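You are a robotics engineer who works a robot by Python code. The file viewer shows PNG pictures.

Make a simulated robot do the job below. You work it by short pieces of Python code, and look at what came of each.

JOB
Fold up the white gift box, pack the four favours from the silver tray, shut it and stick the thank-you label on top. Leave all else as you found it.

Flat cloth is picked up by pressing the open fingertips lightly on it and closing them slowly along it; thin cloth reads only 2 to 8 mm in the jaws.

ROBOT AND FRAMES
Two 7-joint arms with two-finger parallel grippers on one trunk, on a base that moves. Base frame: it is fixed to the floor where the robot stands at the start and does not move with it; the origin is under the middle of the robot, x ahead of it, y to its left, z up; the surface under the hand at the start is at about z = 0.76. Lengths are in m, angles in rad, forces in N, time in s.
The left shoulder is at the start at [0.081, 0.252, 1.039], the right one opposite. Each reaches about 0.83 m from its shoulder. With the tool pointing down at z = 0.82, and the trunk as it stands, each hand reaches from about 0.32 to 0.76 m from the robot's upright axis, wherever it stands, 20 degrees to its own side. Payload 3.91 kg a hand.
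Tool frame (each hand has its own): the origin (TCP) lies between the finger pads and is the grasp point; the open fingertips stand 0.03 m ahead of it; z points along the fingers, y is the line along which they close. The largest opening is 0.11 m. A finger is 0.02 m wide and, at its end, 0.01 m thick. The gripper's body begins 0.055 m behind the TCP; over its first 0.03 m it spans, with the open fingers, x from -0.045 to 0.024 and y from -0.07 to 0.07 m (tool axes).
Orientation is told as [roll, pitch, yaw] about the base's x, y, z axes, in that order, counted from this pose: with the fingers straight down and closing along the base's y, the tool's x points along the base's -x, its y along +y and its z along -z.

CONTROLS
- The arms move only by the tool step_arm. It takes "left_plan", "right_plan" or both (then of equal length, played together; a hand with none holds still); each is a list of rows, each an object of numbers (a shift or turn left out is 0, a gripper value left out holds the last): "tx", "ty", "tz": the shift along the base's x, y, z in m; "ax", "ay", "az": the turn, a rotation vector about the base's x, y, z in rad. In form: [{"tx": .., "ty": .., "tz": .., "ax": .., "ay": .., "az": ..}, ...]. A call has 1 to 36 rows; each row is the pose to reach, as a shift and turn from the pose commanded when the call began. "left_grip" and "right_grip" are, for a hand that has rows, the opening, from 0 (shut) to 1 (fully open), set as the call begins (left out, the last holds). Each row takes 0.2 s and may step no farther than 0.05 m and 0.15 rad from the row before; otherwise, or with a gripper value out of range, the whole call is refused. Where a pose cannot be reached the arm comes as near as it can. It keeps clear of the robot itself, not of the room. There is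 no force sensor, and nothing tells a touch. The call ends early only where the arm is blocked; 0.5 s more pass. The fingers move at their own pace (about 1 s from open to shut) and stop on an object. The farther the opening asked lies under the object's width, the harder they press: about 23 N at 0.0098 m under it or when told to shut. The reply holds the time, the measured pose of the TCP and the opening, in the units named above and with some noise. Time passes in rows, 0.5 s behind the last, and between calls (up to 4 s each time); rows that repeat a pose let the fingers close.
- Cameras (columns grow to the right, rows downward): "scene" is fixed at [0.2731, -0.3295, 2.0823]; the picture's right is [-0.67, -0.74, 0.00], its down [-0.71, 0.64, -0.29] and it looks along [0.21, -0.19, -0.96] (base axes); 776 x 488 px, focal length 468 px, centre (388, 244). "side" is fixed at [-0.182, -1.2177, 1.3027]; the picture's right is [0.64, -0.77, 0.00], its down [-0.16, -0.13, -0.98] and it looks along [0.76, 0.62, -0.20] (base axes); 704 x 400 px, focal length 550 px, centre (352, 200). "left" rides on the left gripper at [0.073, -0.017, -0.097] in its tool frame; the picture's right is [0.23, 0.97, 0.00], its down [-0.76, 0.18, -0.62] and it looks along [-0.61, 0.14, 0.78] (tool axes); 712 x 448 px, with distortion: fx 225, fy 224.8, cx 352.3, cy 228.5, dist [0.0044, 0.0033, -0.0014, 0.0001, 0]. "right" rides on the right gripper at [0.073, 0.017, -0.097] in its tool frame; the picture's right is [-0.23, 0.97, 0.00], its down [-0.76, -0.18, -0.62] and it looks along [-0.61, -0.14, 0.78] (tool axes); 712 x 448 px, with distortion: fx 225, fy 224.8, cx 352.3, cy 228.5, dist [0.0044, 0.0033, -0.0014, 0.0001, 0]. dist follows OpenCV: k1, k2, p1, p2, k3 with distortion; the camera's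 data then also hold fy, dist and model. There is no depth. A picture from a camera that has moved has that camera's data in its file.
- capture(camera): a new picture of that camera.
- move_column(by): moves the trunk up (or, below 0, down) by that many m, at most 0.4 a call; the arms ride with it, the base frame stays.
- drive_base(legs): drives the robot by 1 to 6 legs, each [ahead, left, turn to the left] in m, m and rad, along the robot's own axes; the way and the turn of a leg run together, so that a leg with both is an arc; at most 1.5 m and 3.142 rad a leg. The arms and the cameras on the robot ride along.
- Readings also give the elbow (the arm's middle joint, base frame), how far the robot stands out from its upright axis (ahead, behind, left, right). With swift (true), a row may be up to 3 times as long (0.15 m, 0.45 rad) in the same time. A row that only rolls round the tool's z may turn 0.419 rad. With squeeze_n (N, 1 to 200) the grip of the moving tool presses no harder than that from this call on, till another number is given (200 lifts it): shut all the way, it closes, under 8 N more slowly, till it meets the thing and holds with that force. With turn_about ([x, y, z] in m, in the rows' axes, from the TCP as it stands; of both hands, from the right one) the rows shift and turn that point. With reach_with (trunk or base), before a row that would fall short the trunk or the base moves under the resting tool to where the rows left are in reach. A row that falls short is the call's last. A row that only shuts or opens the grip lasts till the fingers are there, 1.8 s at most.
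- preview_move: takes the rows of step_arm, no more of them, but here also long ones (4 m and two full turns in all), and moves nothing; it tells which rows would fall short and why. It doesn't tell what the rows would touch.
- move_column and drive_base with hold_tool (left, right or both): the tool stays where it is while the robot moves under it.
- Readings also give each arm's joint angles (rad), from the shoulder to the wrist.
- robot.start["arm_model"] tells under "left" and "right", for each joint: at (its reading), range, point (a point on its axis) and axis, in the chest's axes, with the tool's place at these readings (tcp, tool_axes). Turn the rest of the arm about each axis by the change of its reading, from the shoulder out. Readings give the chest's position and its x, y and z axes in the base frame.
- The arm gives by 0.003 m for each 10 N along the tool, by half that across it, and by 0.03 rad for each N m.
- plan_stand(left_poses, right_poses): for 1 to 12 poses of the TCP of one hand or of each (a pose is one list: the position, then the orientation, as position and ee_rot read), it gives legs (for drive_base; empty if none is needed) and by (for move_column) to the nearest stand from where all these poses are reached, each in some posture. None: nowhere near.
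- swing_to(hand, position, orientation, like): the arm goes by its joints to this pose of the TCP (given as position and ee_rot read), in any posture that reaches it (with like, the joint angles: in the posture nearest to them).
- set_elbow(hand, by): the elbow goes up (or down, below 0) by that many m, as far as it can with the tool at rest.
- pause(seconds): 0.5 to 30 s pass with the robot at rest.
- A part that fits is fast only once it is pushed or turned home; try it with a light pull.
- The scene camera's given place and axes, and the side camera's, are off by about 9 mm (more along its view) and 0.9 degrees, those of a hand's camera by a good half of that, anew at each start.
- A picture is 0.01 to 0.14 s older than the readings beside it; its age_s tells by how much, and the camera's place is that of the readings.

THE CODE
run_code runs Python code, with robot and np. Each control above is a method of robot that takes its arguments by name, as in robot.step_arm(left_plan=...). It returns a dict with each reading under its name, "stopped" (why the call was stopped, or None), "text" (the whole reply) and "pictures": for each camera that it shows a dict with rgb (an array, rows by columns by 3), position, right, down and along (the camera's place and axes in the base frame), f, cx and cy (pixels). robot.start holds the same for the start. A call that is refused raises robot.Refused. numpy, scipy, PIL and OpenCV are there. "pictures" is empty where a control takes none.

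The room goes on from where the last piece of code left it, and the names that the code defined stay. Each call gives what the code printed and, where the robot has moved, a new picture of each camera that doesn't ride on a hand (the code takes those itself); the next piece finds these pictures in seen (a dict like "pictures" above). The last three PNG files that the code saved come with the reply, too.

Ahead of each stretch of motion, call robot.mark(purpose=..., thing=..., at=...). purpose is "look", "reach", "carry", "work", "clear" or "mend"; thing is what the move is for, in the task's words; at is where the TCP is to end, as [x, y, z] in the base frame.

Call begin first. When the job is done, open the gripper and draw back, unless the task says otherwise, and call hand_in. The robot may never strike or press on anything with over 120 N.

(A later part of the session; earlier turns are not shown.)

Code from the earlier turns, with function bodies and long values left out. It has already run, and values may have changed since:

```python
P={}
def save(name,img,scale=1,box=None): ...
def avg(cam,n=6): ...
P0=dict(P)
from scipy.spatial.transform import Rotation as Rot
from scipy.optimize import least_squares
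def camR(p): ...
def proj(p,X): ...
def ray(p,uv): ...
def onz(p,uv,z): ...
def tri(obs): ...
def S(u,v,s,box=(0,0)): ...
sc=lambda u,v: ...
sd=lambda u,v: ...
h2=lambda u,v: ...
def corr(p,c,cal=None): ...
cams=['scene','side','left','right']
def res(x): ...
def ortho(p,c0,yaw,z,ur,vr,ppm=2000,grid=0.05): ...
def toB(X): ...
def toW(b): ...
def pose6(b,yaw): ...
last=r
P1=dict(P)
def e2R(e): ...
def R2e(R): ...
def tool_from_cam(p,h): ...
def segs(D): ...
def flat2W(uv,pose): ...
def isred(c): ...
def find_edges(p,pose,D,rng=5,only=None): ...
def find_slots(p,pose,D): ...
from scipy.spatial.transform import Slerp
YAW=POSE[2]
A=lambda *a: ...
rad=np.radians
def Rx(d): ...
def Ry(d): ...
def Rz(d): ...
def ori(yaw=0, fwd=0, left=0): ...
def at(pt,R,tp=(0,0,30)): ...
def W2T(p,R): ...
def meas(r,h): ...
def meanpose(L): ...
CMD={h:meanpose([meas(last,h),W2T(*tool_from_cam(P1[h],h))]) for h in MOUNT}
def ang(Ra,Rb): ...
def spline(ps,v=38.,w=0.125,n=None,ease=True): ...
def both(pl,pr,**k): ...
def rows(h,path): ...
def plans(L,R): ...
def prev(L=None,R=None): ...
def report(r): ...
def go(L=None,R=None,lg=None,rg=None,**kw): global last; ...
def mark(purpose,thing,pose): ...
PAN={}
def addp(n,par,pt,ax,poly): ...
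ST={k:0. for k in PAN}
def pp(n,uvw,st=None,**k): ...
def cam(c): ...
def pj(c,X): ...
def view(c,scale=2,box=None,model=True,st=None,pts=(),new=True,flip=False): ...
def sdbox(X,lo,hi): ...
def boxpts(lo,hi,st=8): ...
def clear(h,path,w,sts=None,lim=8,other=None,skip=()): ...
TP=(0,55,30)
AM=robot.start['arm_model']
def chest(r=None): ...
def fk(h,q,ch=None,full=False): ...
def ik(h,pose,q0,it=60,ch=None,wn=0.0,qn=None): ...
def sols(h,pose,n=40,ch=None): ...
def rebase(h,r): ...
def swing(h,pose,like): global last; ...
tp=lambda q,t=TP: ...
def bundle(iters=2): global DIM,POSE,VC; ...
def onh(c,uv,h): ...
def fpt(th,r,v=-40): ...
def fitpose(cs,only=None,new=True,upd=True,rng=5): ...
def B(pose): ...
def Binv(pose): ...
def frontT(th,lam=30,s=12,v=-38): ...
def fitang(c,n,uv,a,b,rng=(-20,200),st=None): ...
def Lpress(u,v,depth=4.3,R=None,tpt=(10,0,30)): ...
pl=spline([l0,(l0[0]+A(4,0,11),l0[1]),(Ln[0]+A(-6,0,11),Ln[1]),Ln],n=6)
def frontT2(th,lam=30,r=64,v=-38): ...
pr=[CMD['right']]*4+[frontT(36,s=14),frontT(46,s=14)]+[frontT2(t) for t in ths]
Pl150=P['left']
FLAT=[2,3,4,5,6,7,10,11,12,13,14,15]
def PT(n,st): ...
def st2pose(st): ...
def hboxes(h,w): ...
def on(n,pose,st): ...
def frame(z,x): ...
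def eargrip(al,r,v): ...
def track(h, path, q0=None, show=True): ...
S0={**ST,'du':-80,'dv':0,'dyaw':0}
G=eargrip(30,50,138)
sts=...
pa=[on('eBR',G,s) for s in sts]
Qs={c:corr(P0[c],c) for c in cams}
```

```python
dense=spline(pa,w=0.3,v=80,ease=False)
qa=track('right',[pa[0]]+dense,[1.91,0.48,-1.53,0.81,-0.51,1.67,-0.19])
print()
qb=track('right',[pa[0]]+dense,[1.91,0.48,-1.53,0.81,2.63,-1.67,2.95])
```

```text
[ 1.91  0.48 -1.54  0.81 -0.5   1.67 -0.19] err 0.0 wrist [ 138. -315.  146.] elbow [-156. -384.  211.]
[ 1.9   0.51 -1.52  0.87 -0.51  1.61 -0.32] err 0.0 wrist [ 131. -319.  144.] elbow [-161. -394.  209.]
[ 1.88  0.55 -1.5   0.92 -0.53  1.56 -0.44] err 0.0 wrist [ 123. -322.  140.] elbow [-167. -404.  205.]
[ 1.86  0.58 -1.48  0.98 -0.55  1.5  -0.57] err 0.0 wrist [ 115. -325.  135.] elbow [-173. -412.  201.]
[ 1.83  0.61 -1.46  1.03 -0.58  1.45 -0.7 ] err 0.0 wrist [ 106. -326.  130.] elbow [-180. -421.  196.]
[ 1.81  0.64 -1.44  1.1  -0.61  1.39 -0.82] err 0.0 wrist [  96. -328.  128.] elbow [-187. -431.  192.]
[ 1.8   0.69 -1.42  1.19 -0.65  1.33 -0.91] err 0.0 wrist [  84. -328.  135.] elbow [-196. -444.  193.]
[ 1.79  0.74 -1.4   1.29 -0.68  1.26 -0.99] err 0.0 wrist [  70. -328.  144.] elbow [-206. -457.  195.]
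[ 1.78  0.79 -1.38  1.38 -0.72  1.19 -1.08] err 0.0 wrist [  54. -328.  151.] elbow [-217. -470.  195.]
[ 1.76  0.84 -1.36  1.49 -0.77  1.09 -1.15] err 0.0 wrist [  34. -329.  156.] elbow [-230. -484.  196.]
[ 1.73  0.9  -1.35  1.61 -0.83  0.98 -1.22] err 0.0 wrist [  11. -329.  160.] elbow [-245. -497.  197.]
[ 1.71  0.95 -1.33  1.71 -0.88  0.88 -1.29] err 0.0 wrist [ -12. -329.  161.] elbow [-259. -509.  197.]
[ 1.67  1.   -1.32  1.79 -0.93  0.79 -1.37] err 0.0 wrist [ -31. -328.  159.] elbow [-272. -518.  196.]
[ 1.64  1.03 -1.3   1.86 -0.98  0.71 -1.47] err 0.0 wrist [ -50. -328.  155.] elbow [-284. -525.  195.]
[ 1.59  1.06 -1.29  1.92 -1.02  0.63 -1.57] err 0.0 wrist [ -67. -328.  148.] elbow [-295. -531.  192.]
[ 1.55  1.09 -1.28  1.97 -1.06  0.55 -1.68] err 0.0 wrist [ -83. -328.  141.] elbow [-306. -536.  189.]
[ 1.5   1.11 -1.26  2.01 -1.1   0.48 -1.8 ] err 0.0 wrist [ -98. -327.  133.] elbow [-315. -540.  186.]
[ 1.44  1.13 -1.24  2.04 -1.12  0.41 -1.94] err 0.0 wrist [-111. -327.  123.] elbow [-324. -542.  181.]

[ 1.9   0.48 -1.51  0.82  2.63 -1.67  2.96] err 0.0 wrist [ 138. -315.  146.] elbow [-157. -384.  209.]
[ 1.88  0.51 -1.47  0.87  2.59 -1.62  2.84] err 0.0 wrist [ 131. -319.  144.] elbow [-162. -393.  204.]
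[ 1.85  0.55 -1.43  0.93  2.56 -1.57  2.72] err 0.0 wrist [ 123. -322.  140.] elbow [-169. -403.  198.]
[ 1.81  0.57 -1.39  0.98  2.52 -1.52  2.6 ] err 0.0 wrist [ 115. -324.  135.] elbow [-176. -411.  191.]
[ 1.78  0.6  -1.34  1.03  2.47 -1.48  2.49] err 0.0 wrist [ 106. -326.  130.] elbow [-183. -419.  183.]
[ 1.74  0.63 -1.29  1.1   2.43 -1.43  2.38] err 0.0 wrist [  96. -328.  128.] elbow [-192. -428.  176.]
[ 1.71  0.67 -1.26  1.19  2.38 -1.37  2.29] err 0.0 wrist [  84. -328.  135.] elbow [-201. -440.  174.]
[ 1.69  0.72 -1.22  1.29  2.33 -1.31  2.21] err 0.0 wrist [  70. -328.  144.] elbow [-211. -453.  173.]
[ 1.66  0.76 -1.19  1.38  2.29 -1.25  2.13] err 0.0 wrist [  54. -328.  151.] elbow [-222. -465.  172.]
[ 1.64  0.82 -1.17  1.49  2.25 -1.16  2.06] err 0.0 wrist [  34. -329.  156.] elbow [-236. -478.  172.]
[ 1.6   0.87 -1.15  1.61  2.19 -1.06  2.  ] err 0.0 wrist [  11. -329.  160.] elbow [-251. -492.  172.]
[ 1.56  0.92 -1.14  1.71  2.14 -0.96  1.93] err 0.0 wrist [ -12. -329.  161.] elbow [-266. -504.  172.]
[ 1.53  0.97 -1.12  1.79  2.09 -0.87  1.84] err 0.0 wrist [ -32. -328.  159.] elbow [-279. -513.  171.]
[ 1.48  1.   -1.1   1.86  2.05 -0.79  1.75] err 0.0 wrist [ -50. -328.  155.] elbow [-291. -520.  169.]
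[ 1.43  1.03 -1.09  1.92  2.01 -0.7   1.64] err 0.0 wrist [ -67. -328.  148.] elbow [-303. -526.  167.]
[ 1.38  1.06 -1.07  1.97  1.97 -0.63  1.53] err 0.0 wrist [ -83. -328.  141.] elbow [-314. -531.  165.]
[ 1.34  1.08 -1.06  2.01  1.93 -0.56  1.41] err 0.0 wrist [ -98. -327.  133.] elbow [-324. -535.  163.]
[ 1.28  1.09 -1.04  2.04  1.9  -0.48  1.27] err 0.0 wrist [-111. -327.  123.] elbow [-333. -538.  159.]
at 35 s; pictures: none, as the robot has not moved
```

```python
def lowtip(pose,w=110): return pose[0]+pose[1]@A(0,w/2,30)
Rg0=pa[0][1]; print(Rg0, pa[0][0]+Rg0@A(0,0,30))
Rready=at((85,-215,50),Rg0,TP)
qr,e=ik('right',Rready,[1.95,0.5,-1.55,0.85,-0.5,1.6,-0.2]); print(qr,e)
def jpath(h,q0,q1,n=12): return [fk(h,A(*q0)+(A(*q1)-A(*q0))*f) for f in np.linspace(0,1,n)]
jp=jpath('right',last['right_joint angles'],qr)
for p_ in jp: print(np.round(p_[0]),np.round(p_[1][:,2],2),np.round(lowtip(p_)))
clear('right',jp,110,lim=25,other=(CMD['left'],40))
```

```text
[[ 0.8804  0.1145 -0.4602]
 [ 0.4698 -0.342   0.8138]
 [-0.0642 -0.9327 -0.3549]] [  36.4162 -136.0099   68.1079]
[ 2.0459  0.2731 -2.1072  0.2238 -0.008   2.0071 -0.3947] 0.010281296887224371
[-105.  -46.  110.] [ 0.5   0.03 -0.87] [-138.  -48.   56.]
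[-49.   6. 105.] [ 0.5   0.26 -0.83] [-82.  15.  52.]
[ 10.  42. 111.] [ 0.52  0.46 -0.72] [-19.  59.  58.]
[ 67.  61. 124.] [ 0.54  0.62 -0.56] [42. 83. 71.]
[114.  63. 139.] [ 0.53  0.75 -0.4 ] [94. 88. 85.]
[147.  52. 150.] [ 0.47  0.84 -0.27] [132.  78.  95.]
[165.  29. 154.] [ 0.37  0.91 -0.18] [155.  54.  97.]
[170.  -4. 149.] [ 0.23  0.96 -0.15] [164.  20.  92.]
[162. -46. 138.] [ 0.07  0.98 -0.18] [159. -26.  79.]
[144. -97. 125.] [-0.1   0.97 -0.24] [142. -81.  64.]
[ 118. -156.  114.] [-0.28  0.91 -0.31] [ 114. -145.   53.]
[  84. -219.  113.] [-0.44  0.82 -0.36] [  78. -213.   51.]
clear right {('tip+', 'front'): (16.1, 0), ('fin+', 'front'): (11.8, 1), ('tip-', 'Oblock'): (8.6, 1), ('fin-', 'Oblock'): (19.4, 1), ('tip+', 'Otip-'): (19.5, 2), ('tip+', 'Ofin-'): (-4.8, 2), ('tip+', 'Obody'): (-2.9, 3), ('tip+', 'Oblock'): (10.9, 3), ('fin+', 'Ofin-'): (8.5, 2), ('fin+', 'Obody'): (-7.4, 3), ('fin+', 'Oblock'): (-6.8, 3), ('tip-', 'Obody'): (0.8, 2), ('tip-', 'Oneck'): (7.3, 2), ('fin-', 'Obody'): (14.0, 2), ('fin-', 'Oneck'): (6.0, 2), ('fin-', 'Owrist'): (18.0, 2), ('body', 'Obody'): (7.3, 3), ('body', 'Oneck'): (1.5, 3), ('body', 'Owrist'): (8.0, 3), ('block', 'Obody'): (14.7, 2), ('block', 'Oneck'): (-3.0, 3), ('block', 'Owrist'): (-6.3, 3), ('tip+', 'Ofin+'): (-3.9, 3), ('fin+', 'Ofin+'): (0.2, 3), ('fin+', 'Oneck'): (20.7, 3), ('body', 'Oblock'): (-6.8, 3), ('block', 'Oblock'): (23.0, 3), ('neck', 'Owrist'): (23.1, 3)}
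at 35 s; pictures: none, as the robot has not moved
```

```python
def T3(obs):
    X,e=tri(obs); return toB(X)*1000,np.abs(e).max()
r0,r1,l1=corr(P0['right'],'right'),corr(P1['right'],'right'),corr(P1['left'],'left')
print('tray FL',T3([(r0,h2(694,106)),(r1,h2(880,167))]))
print('tray BL',T3([(r0,h2(680,435)),(r1,h2(897,452)),(l1,h2(342,319))]))
print('tray FR',T3([(r0,h2(393,73)),(r1,h2(629,250))]))
save('a.png',P0['right']['rgb'],6,(190,30,360,225)); save('b.png',P1['right']['rgb'],6,(305,75,460,250)); save('c.png',P1['left']['rgb'],6,(0,0,180,165))
def eargrip2(al,r,v):
    a=rad(al); return at((76.5+r,-v,0),frame((-np.sin(a),np.cos(a),0),(-np.cos(a),-np.sin(a),0)))
G2=eargrip2(38,48,138)
for pit,th,ep in [(-19,-12,22),(-10,15,12),(0,45,5),(0,70,0),(0,95,0),(-5,120,0),(-10,141,-3)]:
    st={**S0,'pitch':pit,'back':th,'eBR':ep}; g=on('eBR',G2,st); print(th,end=' '); clear('right',[g],2,st,lim=20,skip=['eBR'])
    X=boxpts(*hboxes('right',2)['cam'],200)@g[1].T+g[0]; print('   cam',np.round(X.min(0)),np.round(X.max(0)))
sts2=[{**S0,'pitch':p_,'back':t_,'eBR':e_} for p_,t_,e_ in [(-19,-12,22),(-10,15,12),(0,45,5),(0,70,0),(0,95,0),(-5,120,0),(-10,141,-3)]]
q=track('right',[on('eBR',G2,s) for s in sts2],[1.8,0.48,-1.3,0.81,2.4,-1.7,-0.1])
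```

```text
tray FL (array([-129.8932, -315.6967,   14.3724]), np.float64(0.9))
tray BL (array([ 111.3993, -297.0786,    5.8998]), np.float64(1.0))
tray FR (array([-119.6772, -483.919 ,   10.8509]), np.float64(0.1))
-12 clear right {('block', 'flapR'): (17.0, 0)}
   cam [  16. -309.  117.] [  79. -240.  174.]
15 clear right {('block', 'flapR'): (13.9, 0)}
   cam [  -1. -320.   77.] [  69. -254.  139.]
45 clear right {('block', 'flapR'): (12.9, 0)}
   cam [ -12. -323.   39.] [  57. -261.  109.]
70 clear right {('block', 'flapR'): (12.7, 0)}
   cam [ -24. -324.   38.] [  33. -265.  107.]
95 clear right {('block', 'flapR'): (12.7, 0)}
   cam [ -49. -324.   38.] [  -4. -265.  100.]
120 clear right {('block', 'flapR'): (12.7, 0)}
   cam [ -92. -324.   26.] [ -25. -265.   98.]
141 clear right {('tip+', 'outR'): (18.2, 0), ('body', 'inR'): (7.8, 0), ('body', 'table'): (18.1, 0), ('block', 'flapR'): (12.8, 0), ('cam', 'inR'): (17.3, 0)}
   cam [-106. -326.   23.] [ -35. -265.   87.]
[ 1.87  0.32 -1.32  0.56  2.4  -1.93 -0.17] err 0.0 wrist [ 161. -296.  150.] elbow [-141. -333.  201.]
[ 1.81  0.43 -1.27  0.77  2.36 -1.76 -0.46] err 0.0 wrist [ 142. -307.  144.] elbow [-157. -369.  188.]
[ 1.75  0.55 -1.23  1.02  2.29 -1.57 -0.73] err 0.0 wrist [ 114. -311.  143.] elbow [-178. -406.  178.]
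[ 1.7   0.73 -1.18  1.4   2.16 -1.32 -0.93] err 0.0 wrist [  59. -311.  173.] elbow [-213. -457.  179.]
[ 1.61  0.92 -1.15  1.78  1.95 -0.98 -1.05] err 0.0 wrist [ -19. -311.  184.] elbow [-261. -504.  180.]
[ 1.46  1.11 -1.15  2.1   1.6  -0.54 -1.17] err 0.0 wrist [-109. -311.  165.] elbow [-316. -540.  184.]
[ 1.27  1.17 -1.13  2.22  1.09 -0.23 -1.18] err 0.0 wrist [-161. -311.  126.] elbow [-350. -550.  174.]
at 35 s; pictures: a.png, b.png, c.png
```

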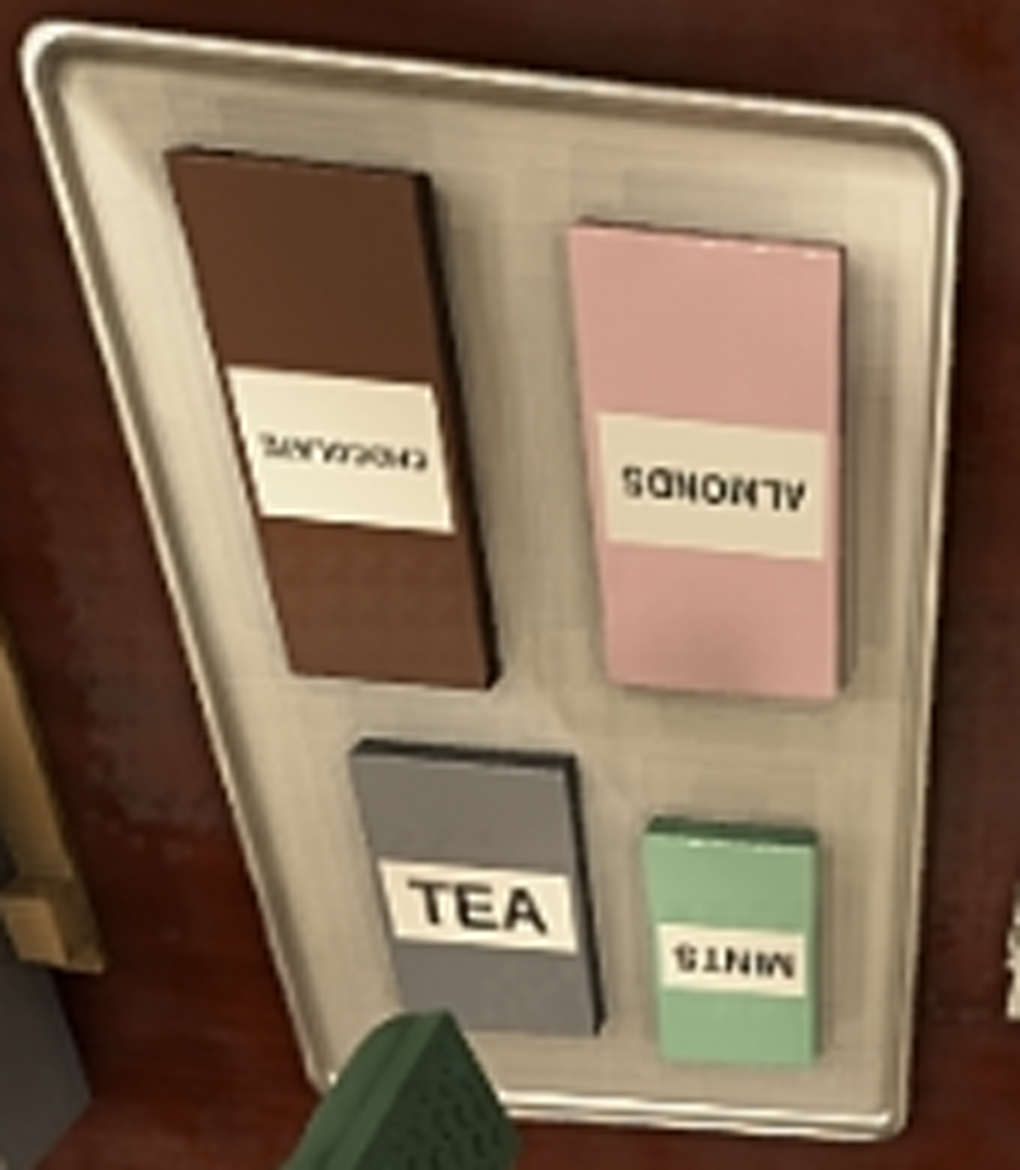

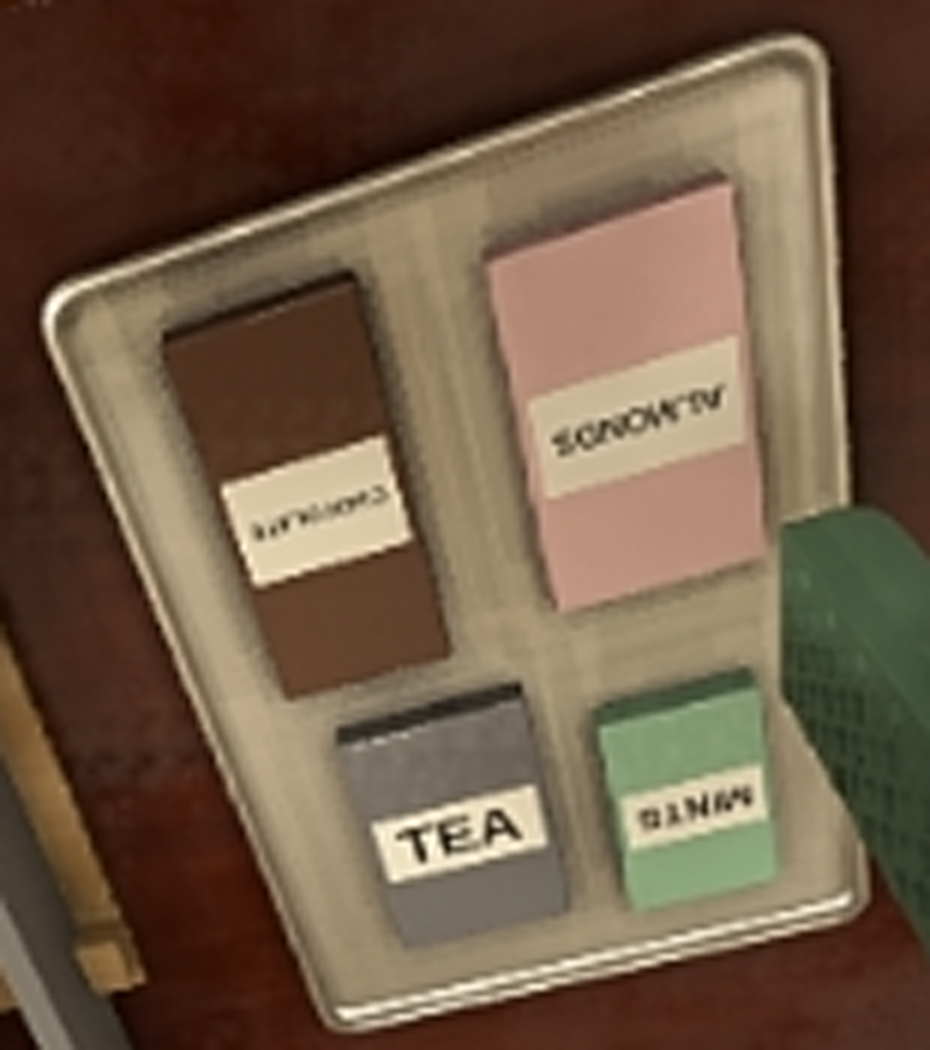

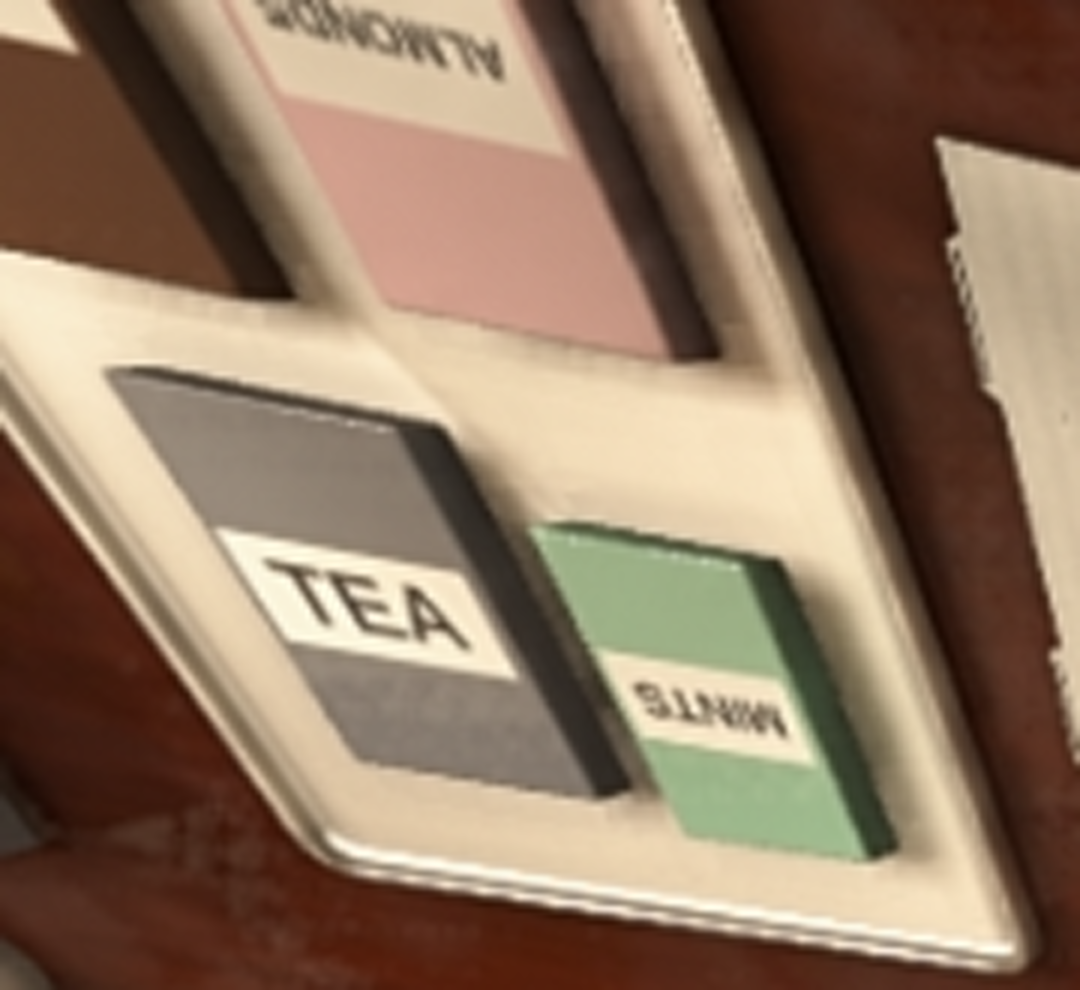

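```python
def wallgrip(v,r=42,lean=15,side=1):
    a=rad(lean); return at((-76.5-r,v,0),frame((np.cos(a),-side*np.sin(a),0),(np.sin(a),side*np.cos(a),0)))
GL=wallgrip(28)
Lg=on('front',GL,ST); print(np.round(Lg[0]),Lg[1])
def back_off(pose,d): return (pose[0]-pose[1][:,2]*d,pose[1])
l0=CMD['left']
Lup=back_off(Lg,52)
plk=[l0,(l0[0]+A(-10,10,45),l0[1]),((Lup[0]+A(45,14,4)),Slerp([0,1],Rot.from_matrix([l0[1],Lg[1]]))(.6).as_matrix()),Lup,Lg]
LOW=(0,-55,30)
def spat(al,pitch):
    a,p=rad(al),rad(pitch); return frame((-np.sin(a)*np.cos(p),np.cos(a)*np.cos(p),-np.sin(p)),(-np.cos(a),-np.sin(a),0))
Rready=at((52,-222,42),spat(18,32),LOW)
r0_=CMD['right']
mid=Slerp([0,1],Rot.from_matrix([r0_[1],Rready[1]]))
prk=[r0_,(r0_[0]+A(-6,-55,42),mid(.1).as_matrix()),(A(-40,-205,185),mid(.5).as_matrix()),(Rready[0]+A(-12,-5,35),mid(.87).as_matrix()),Rready]
pl,pr=both(plk,prk); print(len(pl))
prev(pl,pr); clear('left',pl,40,other=(pr,110),lim=12); clear('right',pr,110,lim=20); q=track('right',pr[::3]+[pr[-1]]);q=track('left',[pl[-1]])
```

```text
[-130.   25.   69.] [[-0.0051  0.9608  0.2772]
 [ 0.9684  0.0739 -0.2383]
 [-0.2494  0.2672 -0.9308]]
18
preview: every row is in reach
clear left {('tip+', 'base'): (6.2, 0), ('tip+', 'back'): (6.3, 0), ('tip+', 'table'): (7.0, 0), ('tip-', 'base'): (6.0, 0), ('tip-', 'table'): (7.0, 0), ('tip-', 'front'): (9.7, 11)}
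clear right {('tip+', 'front'): (17.5, 0)}
[ 2.37  0.43 -1.74  2.3   1.19 -1.49  0.3 ] err 0.0 wrist [-197.  -69.  293.] elbow [-148. -369.  348.]
[ 2.4   0.75 -1.61  2.29  1.52 -1.42  0.16] err 0.0 wrist [-155. -156.  348.] elbow [-202. -461.  348.]
[ 2.36  0.91 -1.56  2.04  1.81 -1.41 -0.02] err 0.0 wrist [ -78. -234.  365.] elbow [-234. -499.  331.]
[ 2.29  0.9  -1.55  1.75  2.05 -1.43 -0.08] err 0.0 wrist [  -5. -289.  355.] elbow [-230. -498.  317.]
[ 2.19  0.83 -1.56  1.44  2.25 -1.46 -0.11] err 0.0 wrist [  60. -333.  308.] elbow [-211. -481.  294.]
[ 2.05  0.76 -1.53  1.19  2.44 -1.47 -0.08] err 0.0 wrist [  96. -365.  239.] elbow [-196. -463.  259.]
[ 1.97  0.74 -1.5   1.13  2.49 -1.46 -0.05] err 0.0 wrist [ 101. -372.  205.] elbow [-194. -457.  239.]
[ 1.94  0.48 -1.51  2.27  1.08 -1.49  0.26] err 0.0 wrist [-183.   70.  246.] elbow [-145.  376.  223.]
at 35 s; pictures: scene, side
```

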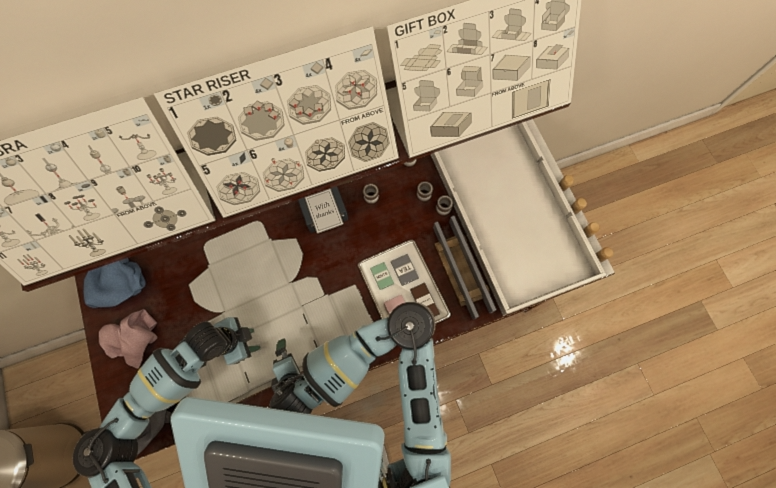

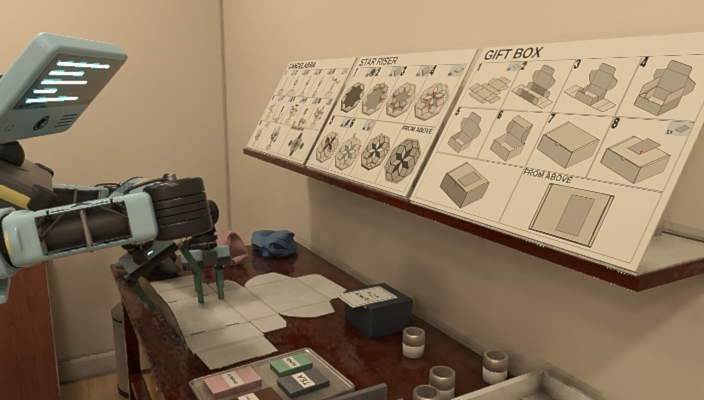

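```python
mark('reach','white gift box: front wall and back ear',Lg)
go(pl,pr)
fitpose(['scene','side','right'],only=FLAT)
save('l.png',view('left')); save('r.png',view('right',new=False))
```

```text
t 39.3 stopped None chest [0.1508, -0.0004, 1.0552]
["left joints allow a turn about the tool's z of: [3.84, -3.142]", "right joints allow a turn about the tool's z of: [3.142, -3.142]"]
l tip [-122.1   19.    42.8] err [-0.4  1.4  1.3] rot [-0.3   0.17  0.1 ] w 40.0 q [1.943, 0.489, -1.499, 2.276, 1.084, -1.482, 0.255]
r tip [  43.7 -194.3   88.8] err [ 0.7 -0.   0.1] rot [0.06 0.12 0.04] w 109.9 q [1.96, 0.73, -1.475, 1.114, 2.475, -1.477, -0.047]
fit [-32.2  -2.8   1.8] 4.29 {'scene': (57, 3), 'side': (15, 2), 'right': (44, 3)} rms 0.64
at 39 s; pictures: scene, side, l.png, r.png
```

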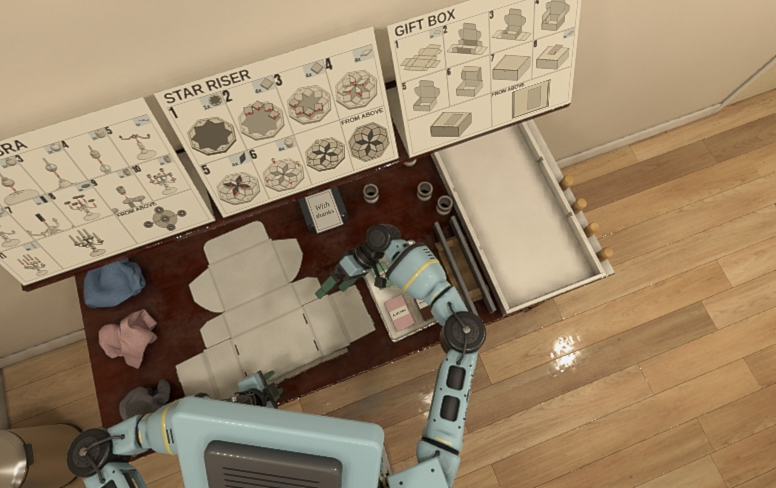

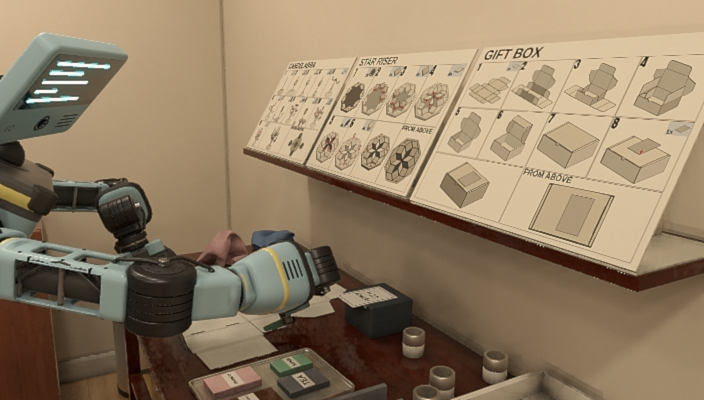

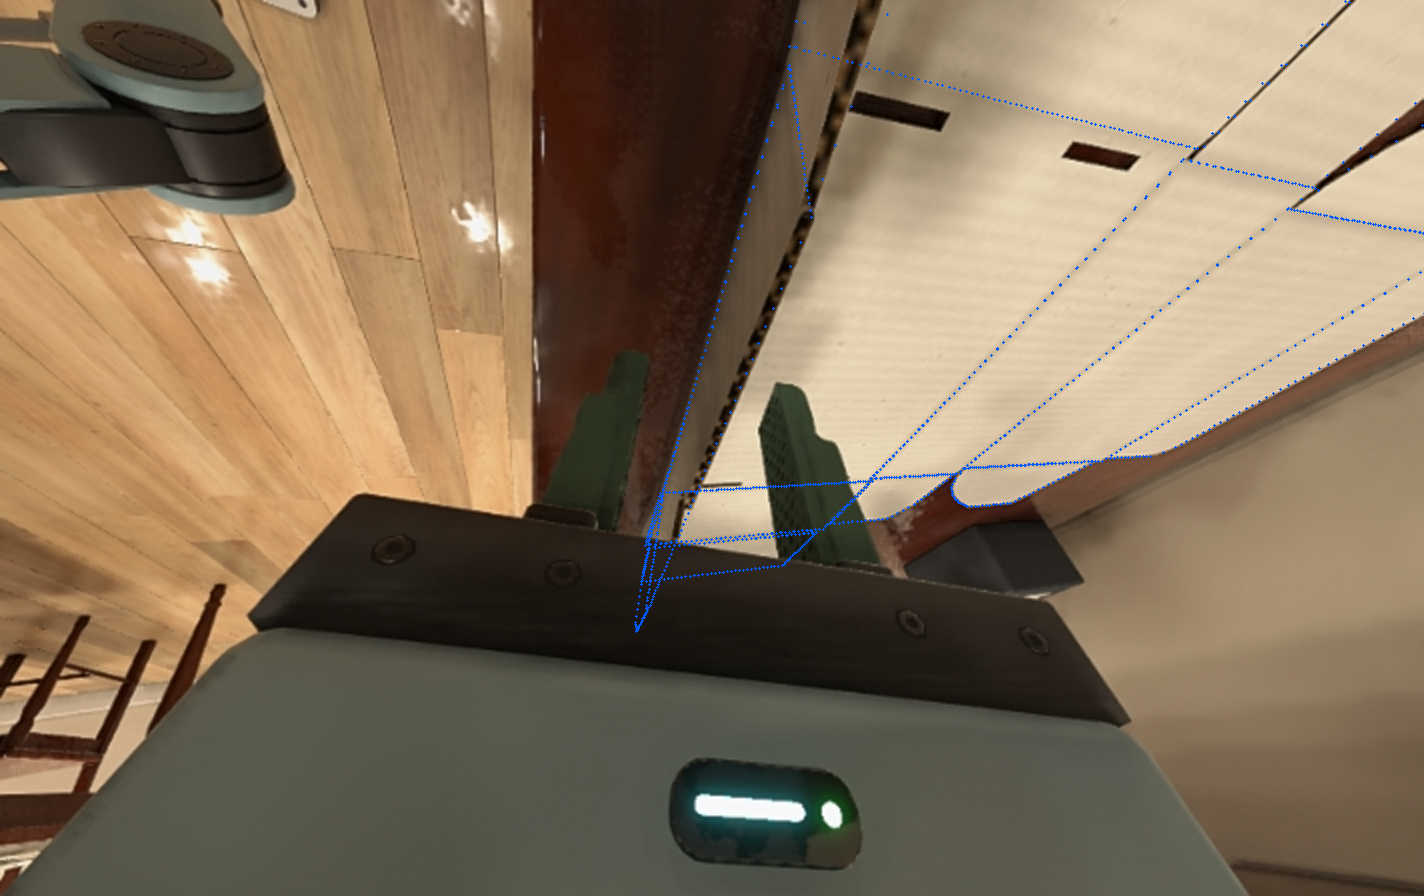

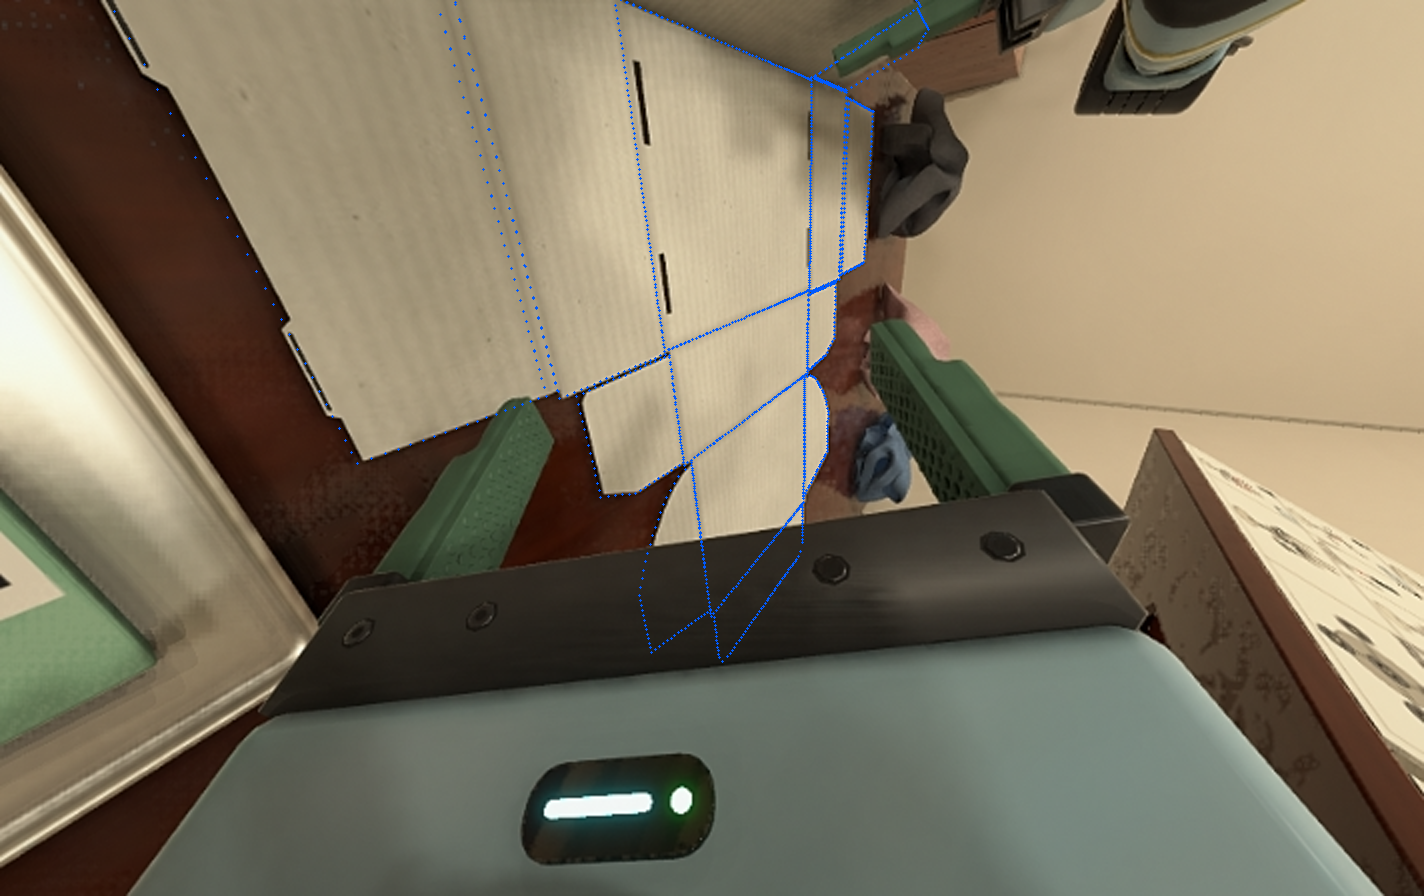

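```python
mark('carry','white gift box',Lg)
go([CMD['left']],None,lg=0)
def rel(n,pose,st):
    R,t=PT(n,st); return (R.T@(pose[0]-t),R.T@pose[1])
GLc=rel('front',CMD['left'],ST)
def mix(a,b,f): return {k:a[k]+(b[k]-a[k])*f for k in a}
S1={**ST,'du':-84,'dv':0,'dyaw':0,'dh':95,'pitch':15}
Sm={**mix(ST,S1,.6),'dh':40,'pitch':6}
pl=spline([CMD['left'],on('front',GLc,Sm),on('front',GLc,S1)],v=18)
r=prev(pl,None)
if 'every row' in r['text']:
    mark('carry','white gift box',pl[-1]); go(pl,None)
    ST.update(S1); ST.update(pitch=17,front=72.5,back=5,lid=5,tuck=2)
    save('r.png',view('right')); save('s.png',view('scene',4,(150,190,430,430))); save('l.png',view('left'))
```

```text
t 40.1 stopped None chest [0.1508, -0.0004, 1.0552]
["left joints allow a turn about the tool's z of: [3.84, -3.142]"]
l tip [-121.4   18.5   42.5] err [0.2 0.7 1. ] rot [ 0.18 -0.09  0.05] w 2.8 q [1.946, 0.482, -1.503, 2.271, 1.084, -1.489, 0.255]
r tip [  43.6 -194.4   88.9] err [ 0.6 -0.1  0.2] rot [-0.03  0.06  0.05] w 109.9 q [1.962, 0.73, -1.475, 1.115, 2.473, -1.475, -0.047]
preview: every row is in reach
t 42.1 stopped None chest [0.1493, 0.0008, 1.0552]
["left joints allow a turn about the tool's z of: [3.142, -2.793]"]
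l tip [-161.    26.7  137.3] err [-0.3 -0.4  0.3] rot [ 0.01 -0.25 -0.29] w 2.8 q [2.082, 0.497, -1.271, 2.222, 1.628, -1.564, 0.161]
r tip [  43.6 -194.4   88.9] err [ 0.6 -0.1  0.2] rot [-0.03  0.06  0.05] w 109.9 q [1.963, 0.731, -1.475, 1.117, 2.473, -1.475, -0.045]
at 42 s; pictures: scene, side, r.png, s.png, l.png
```

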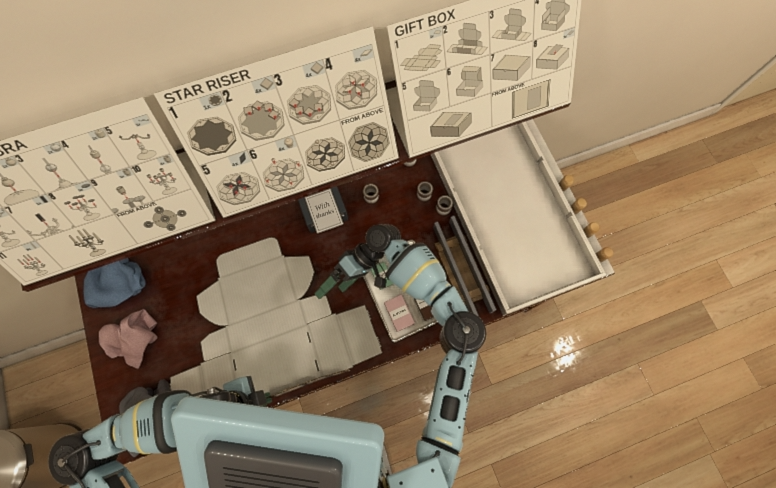

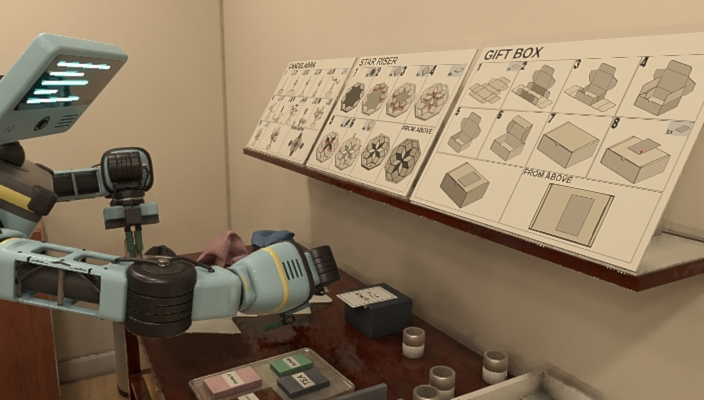

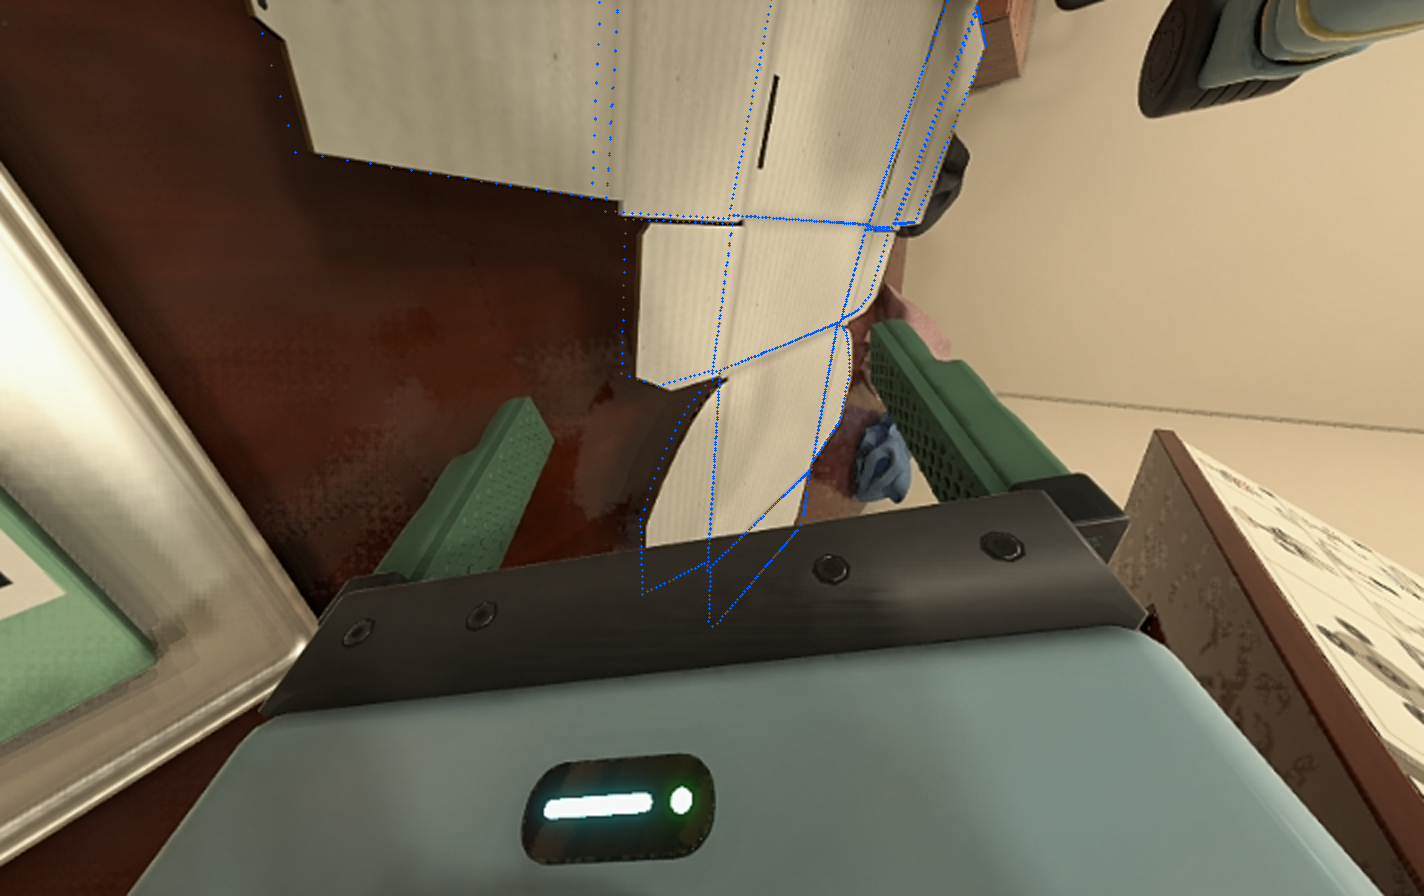

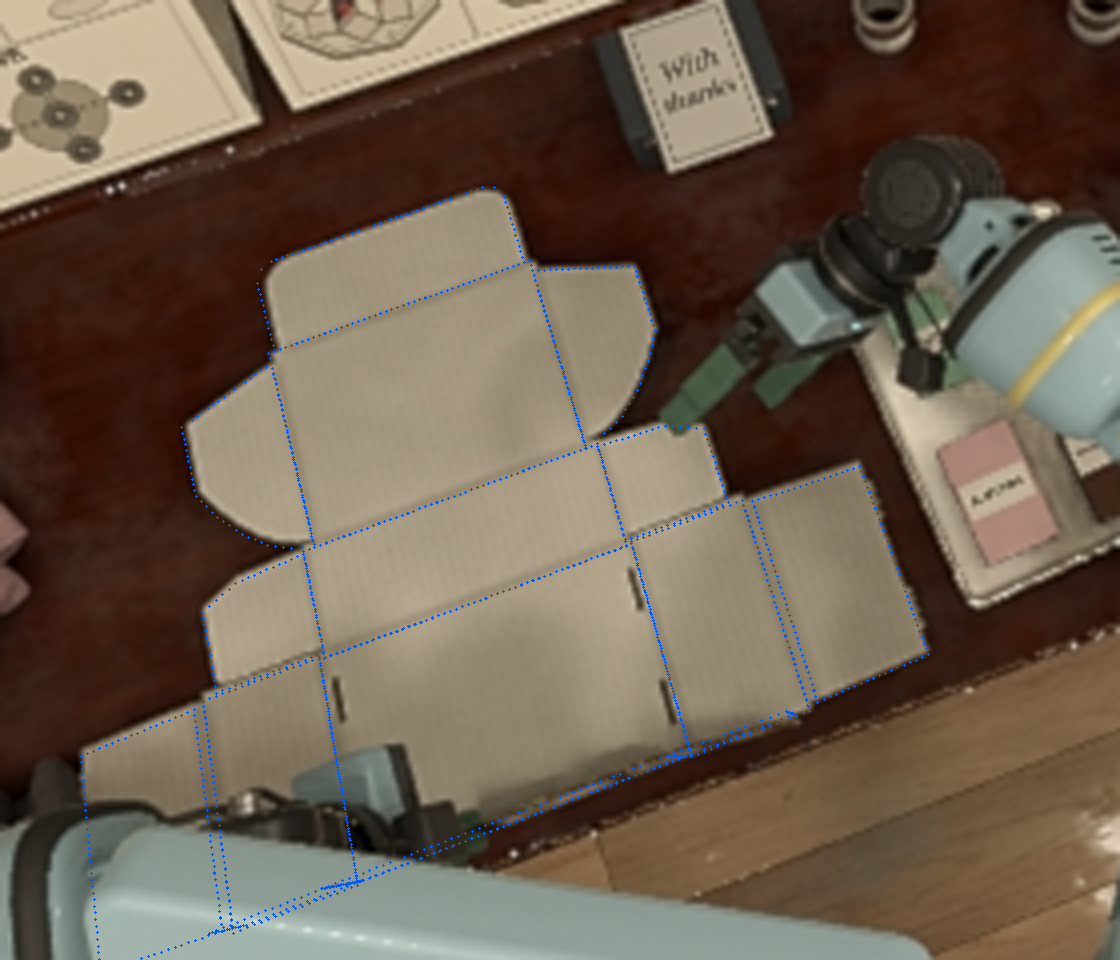

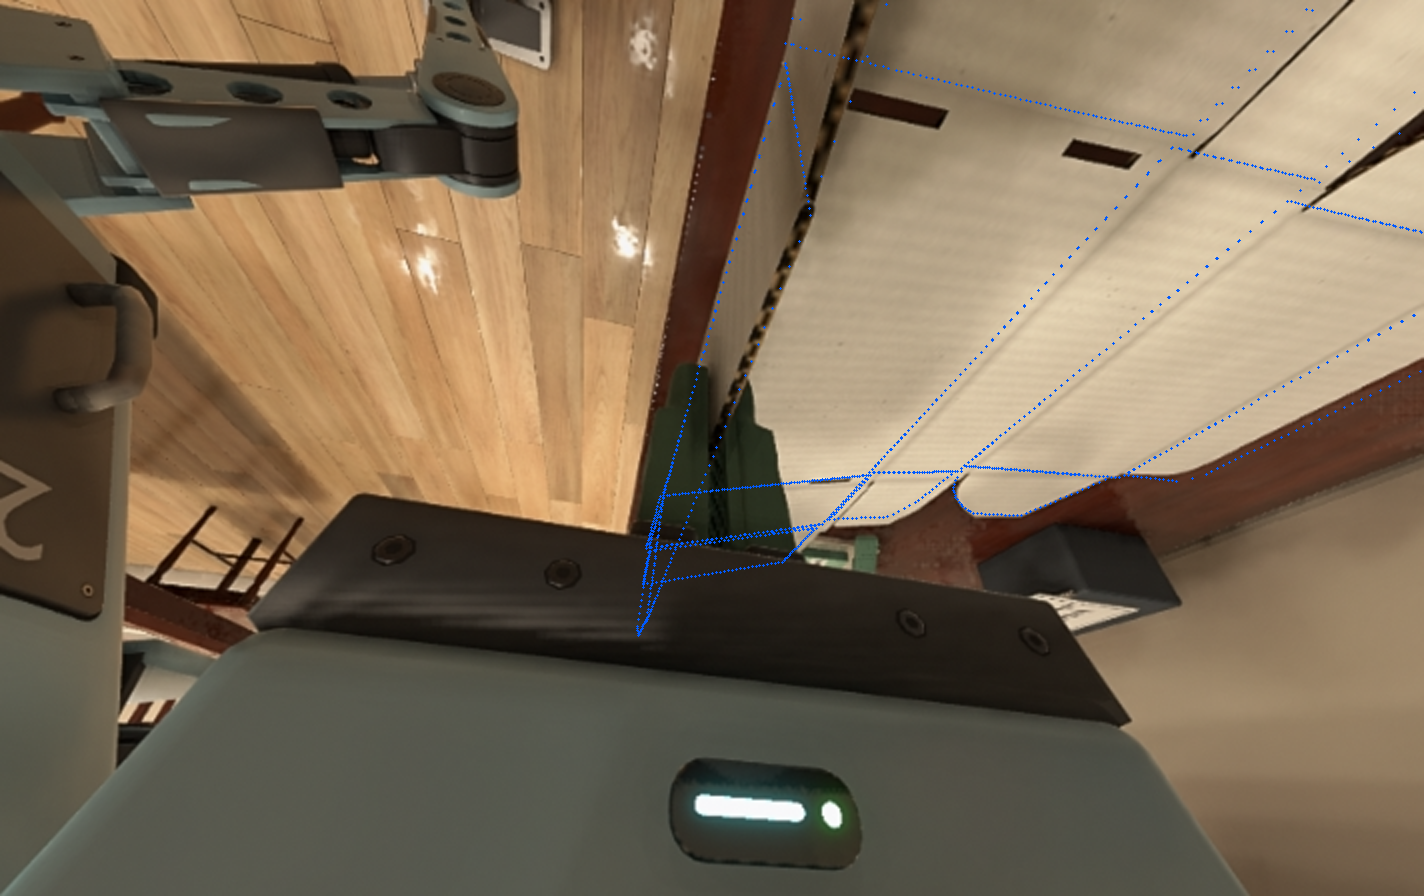

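```python
def fitst(obs,keys,sig=None,upd=True,st0=None):
    st0=dict(st0 or ST); sig=sig or {}
    def res(x):
        st={**st0,**dict(zip(keys,x))}; r=[]
        for o in obs:
            c,n,X,uv=o[:4]
            if np.ndim(X)==1: r+=list(pj(c,pp(n,A(*X) if len(X)==3 else A(*X,0),st))[0]-uv)
            else:
                X=np.array([list(a)+[0]*(3-len(a)) for a in X],float); q=pj(c,pp(n,np.linspace(X[0],X[1],40),st)); k=min(38,np.argmin(np.linalg.norm(q-uv,axis=1)))
                t=q[k+1]-q[k]; t/=np.linalg.norm(t); d=uv-q[k]; r.append(t[0]*d[1]-t[1]*d[0])
        return np.r_[r,[(x[i]-st0[k])/sig.get(k,30) for i,k in enumerate(keys)]]
    s=least_squares(res,[st0[k] for k in keys],loss='soft_l1')
    out=dict(zip(keys,map(float,s.x))); print({k:round(v,1) for k,v in out.items()},'res',np.round(s.fun[:-len(keys)],1))
    if upd: ST.update(out)
    return out
sn=lambda u,v:S(u,v,4,(150,190))
T=0.9
obs=[('right','inR',(71.3,-269.3,T),h2(314,152)),('right','outR',(78,-187,T),h2(624,214)),('right','eBR',(138,-177.6,T),h2(641,377)),('right','eBR',(150,-153,T),h2(672,389)),
('right','base',(56,-101.7,T),h2(761,167)),('right','base',(25.5,-101.7,T),h2(777,76)),('right','flapR',(220,-166.2,T),h2(646,527)),
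('left','base',(76.5,106,T),h2(1192,156)),('left','lid',(155,98,T),h2(1305,209)),('left','base',(40.7,101.7,T),h2(1102,155)),('left','base',(-40.7,101.7,T),h2(897,108)),
('scene','flapR',(273,-166.2,T),sn(637,265)),('scene','flapL',(273,166.2,T),sn(187,427)),('scene','inR',(71.3,-269.3,T),sn(861,465)),('scene','inR',(-71.3,-269.3,T),sn(927,653)),('scene','inL',(71.3,269.3,T),sn(82,751)),('scene','tuck',((372,-60,T),(372,60,T)),sn(380,222))]
fitst(obs,['du','dv','dyaw','dh','pitch','roll','back','lid','outR','eBR'],dict(du=1,dv=1,dh=1,dyaw=.5,roll=.5,eBR=2))
print('ear corners',np.round(pp('eBR',PAN['eBR'][3])),'tuck end',pp('tuck',A(372,0,0)))
```

```text
{'du': -84.4, 'dv': -0.5, 'dyaw': -0.1, 'dh': 94.9, 'pitch': 14.2, 'roll': -0.3, 'back': 1.8, 'lid': 2.2, 'outR': -0.1, 'eBR': 1.2} res [-0.1 -0.1  0.1 -0.2 -1.1  1.6  0.   1.4 -0.  -0.7  0.1  0.2  0.5 -1.9 -0.6 -0.1 -0.2  0.3  1.1 -0.4  0.   0.2 -0.8 -0.2 -0.9 -0.5 -0.7 -0.7  0.2
  0.5 -1.2  0.2  1. ]
ear corners [[  -9. -106.   57.]
 [  -9. -179.   59.]
 [  48. -179.   47.]
 [  59. -154.   43.]
 [  62. -106.   42.]] tuck end [278.1572  -1.3896   4.8095]
at 42 s; pictures: none, as the robot has not moved
```

```python
ST.update(eBR=0,outR=0,roll=0)
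G2=eargrip2(35,47,136)
S2={**ST,'dh':1.5,'pitch':-21,'back':-2.5,'lid':-1.5,'eBR':4,'front':90}
Fg=on('eBR',G2,S2); print('tip',Fg[0]+Fg[1]@A(0,0,30),'low',tp(Fg,(0,-30,30)))
Fin=(Fg[0]+A(-2,0,-19),Fg[1])
Rpi=Rz(-10)@Fg[1]; Rpi=Rx(-6)@Rpi
Fpre=at(tp(Fin,(0,-30,30))+A(2,-52,3),Rpi,(0,-30,30))
pr=spline([CMD['right'],Fpre,Fin],v=18,w=0.09); print(len(pr))
prev(None,pr); clear('right',pr,60,lim=15); clear('right',pr[:3],110,lim=15); q=track('right',pr[::2]+[Fg])
```

```text
tip [  25.5079 -136.7504   73.2943] low [  34.9984 -138.8676   44.9139]
8
preview: every row is in reach
clear right {('tip-', 'eBR'): (7.3, 7), ('tip-', 'table'): (14.0, 6), ('fin-', 'eBR'): (6.2, 7), ('body', 'table'): (10.4, 7), ('fin-', 'table'): (14.7, 7)}
clear right {('tip-', 'table'): (1.6, 2), ('fin-', 'table'): (7.1, 2)}
[ 1.92  0.73 -1.44  1.1   2.47 -1.49 -0.09] err 0.0 wrist [ 100. -374.  192.] elbow [-196. -454.  226.]
[ 1.82  0.68 -1.37  1.02  2.52 -1.57 -0.28] err 0.0 wrist [ 103. -377.  149.] elbow [-195. -442.  199.]
[ 1.77  0.59 -1.31  0.87  2.53 -1.7  -0.42] err 0.0 wrist [ 116. -367.  122.] elbow [-183. -415.  182.]
[ 1.77  0.44 -1.29  0.71  2.52 -1.81 -0.49] err 0.0 wrist [ 135. -327.  108.] elbow [-163. -371.  175.]
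[ 1.79  0.42 -1.26  0.71  2.51 -1.84 -0.46] err 0.0 wrist [ 141. -317.  125.] elbow [-159. -365.  180.]
at 42 s; pictures: scene, side
```

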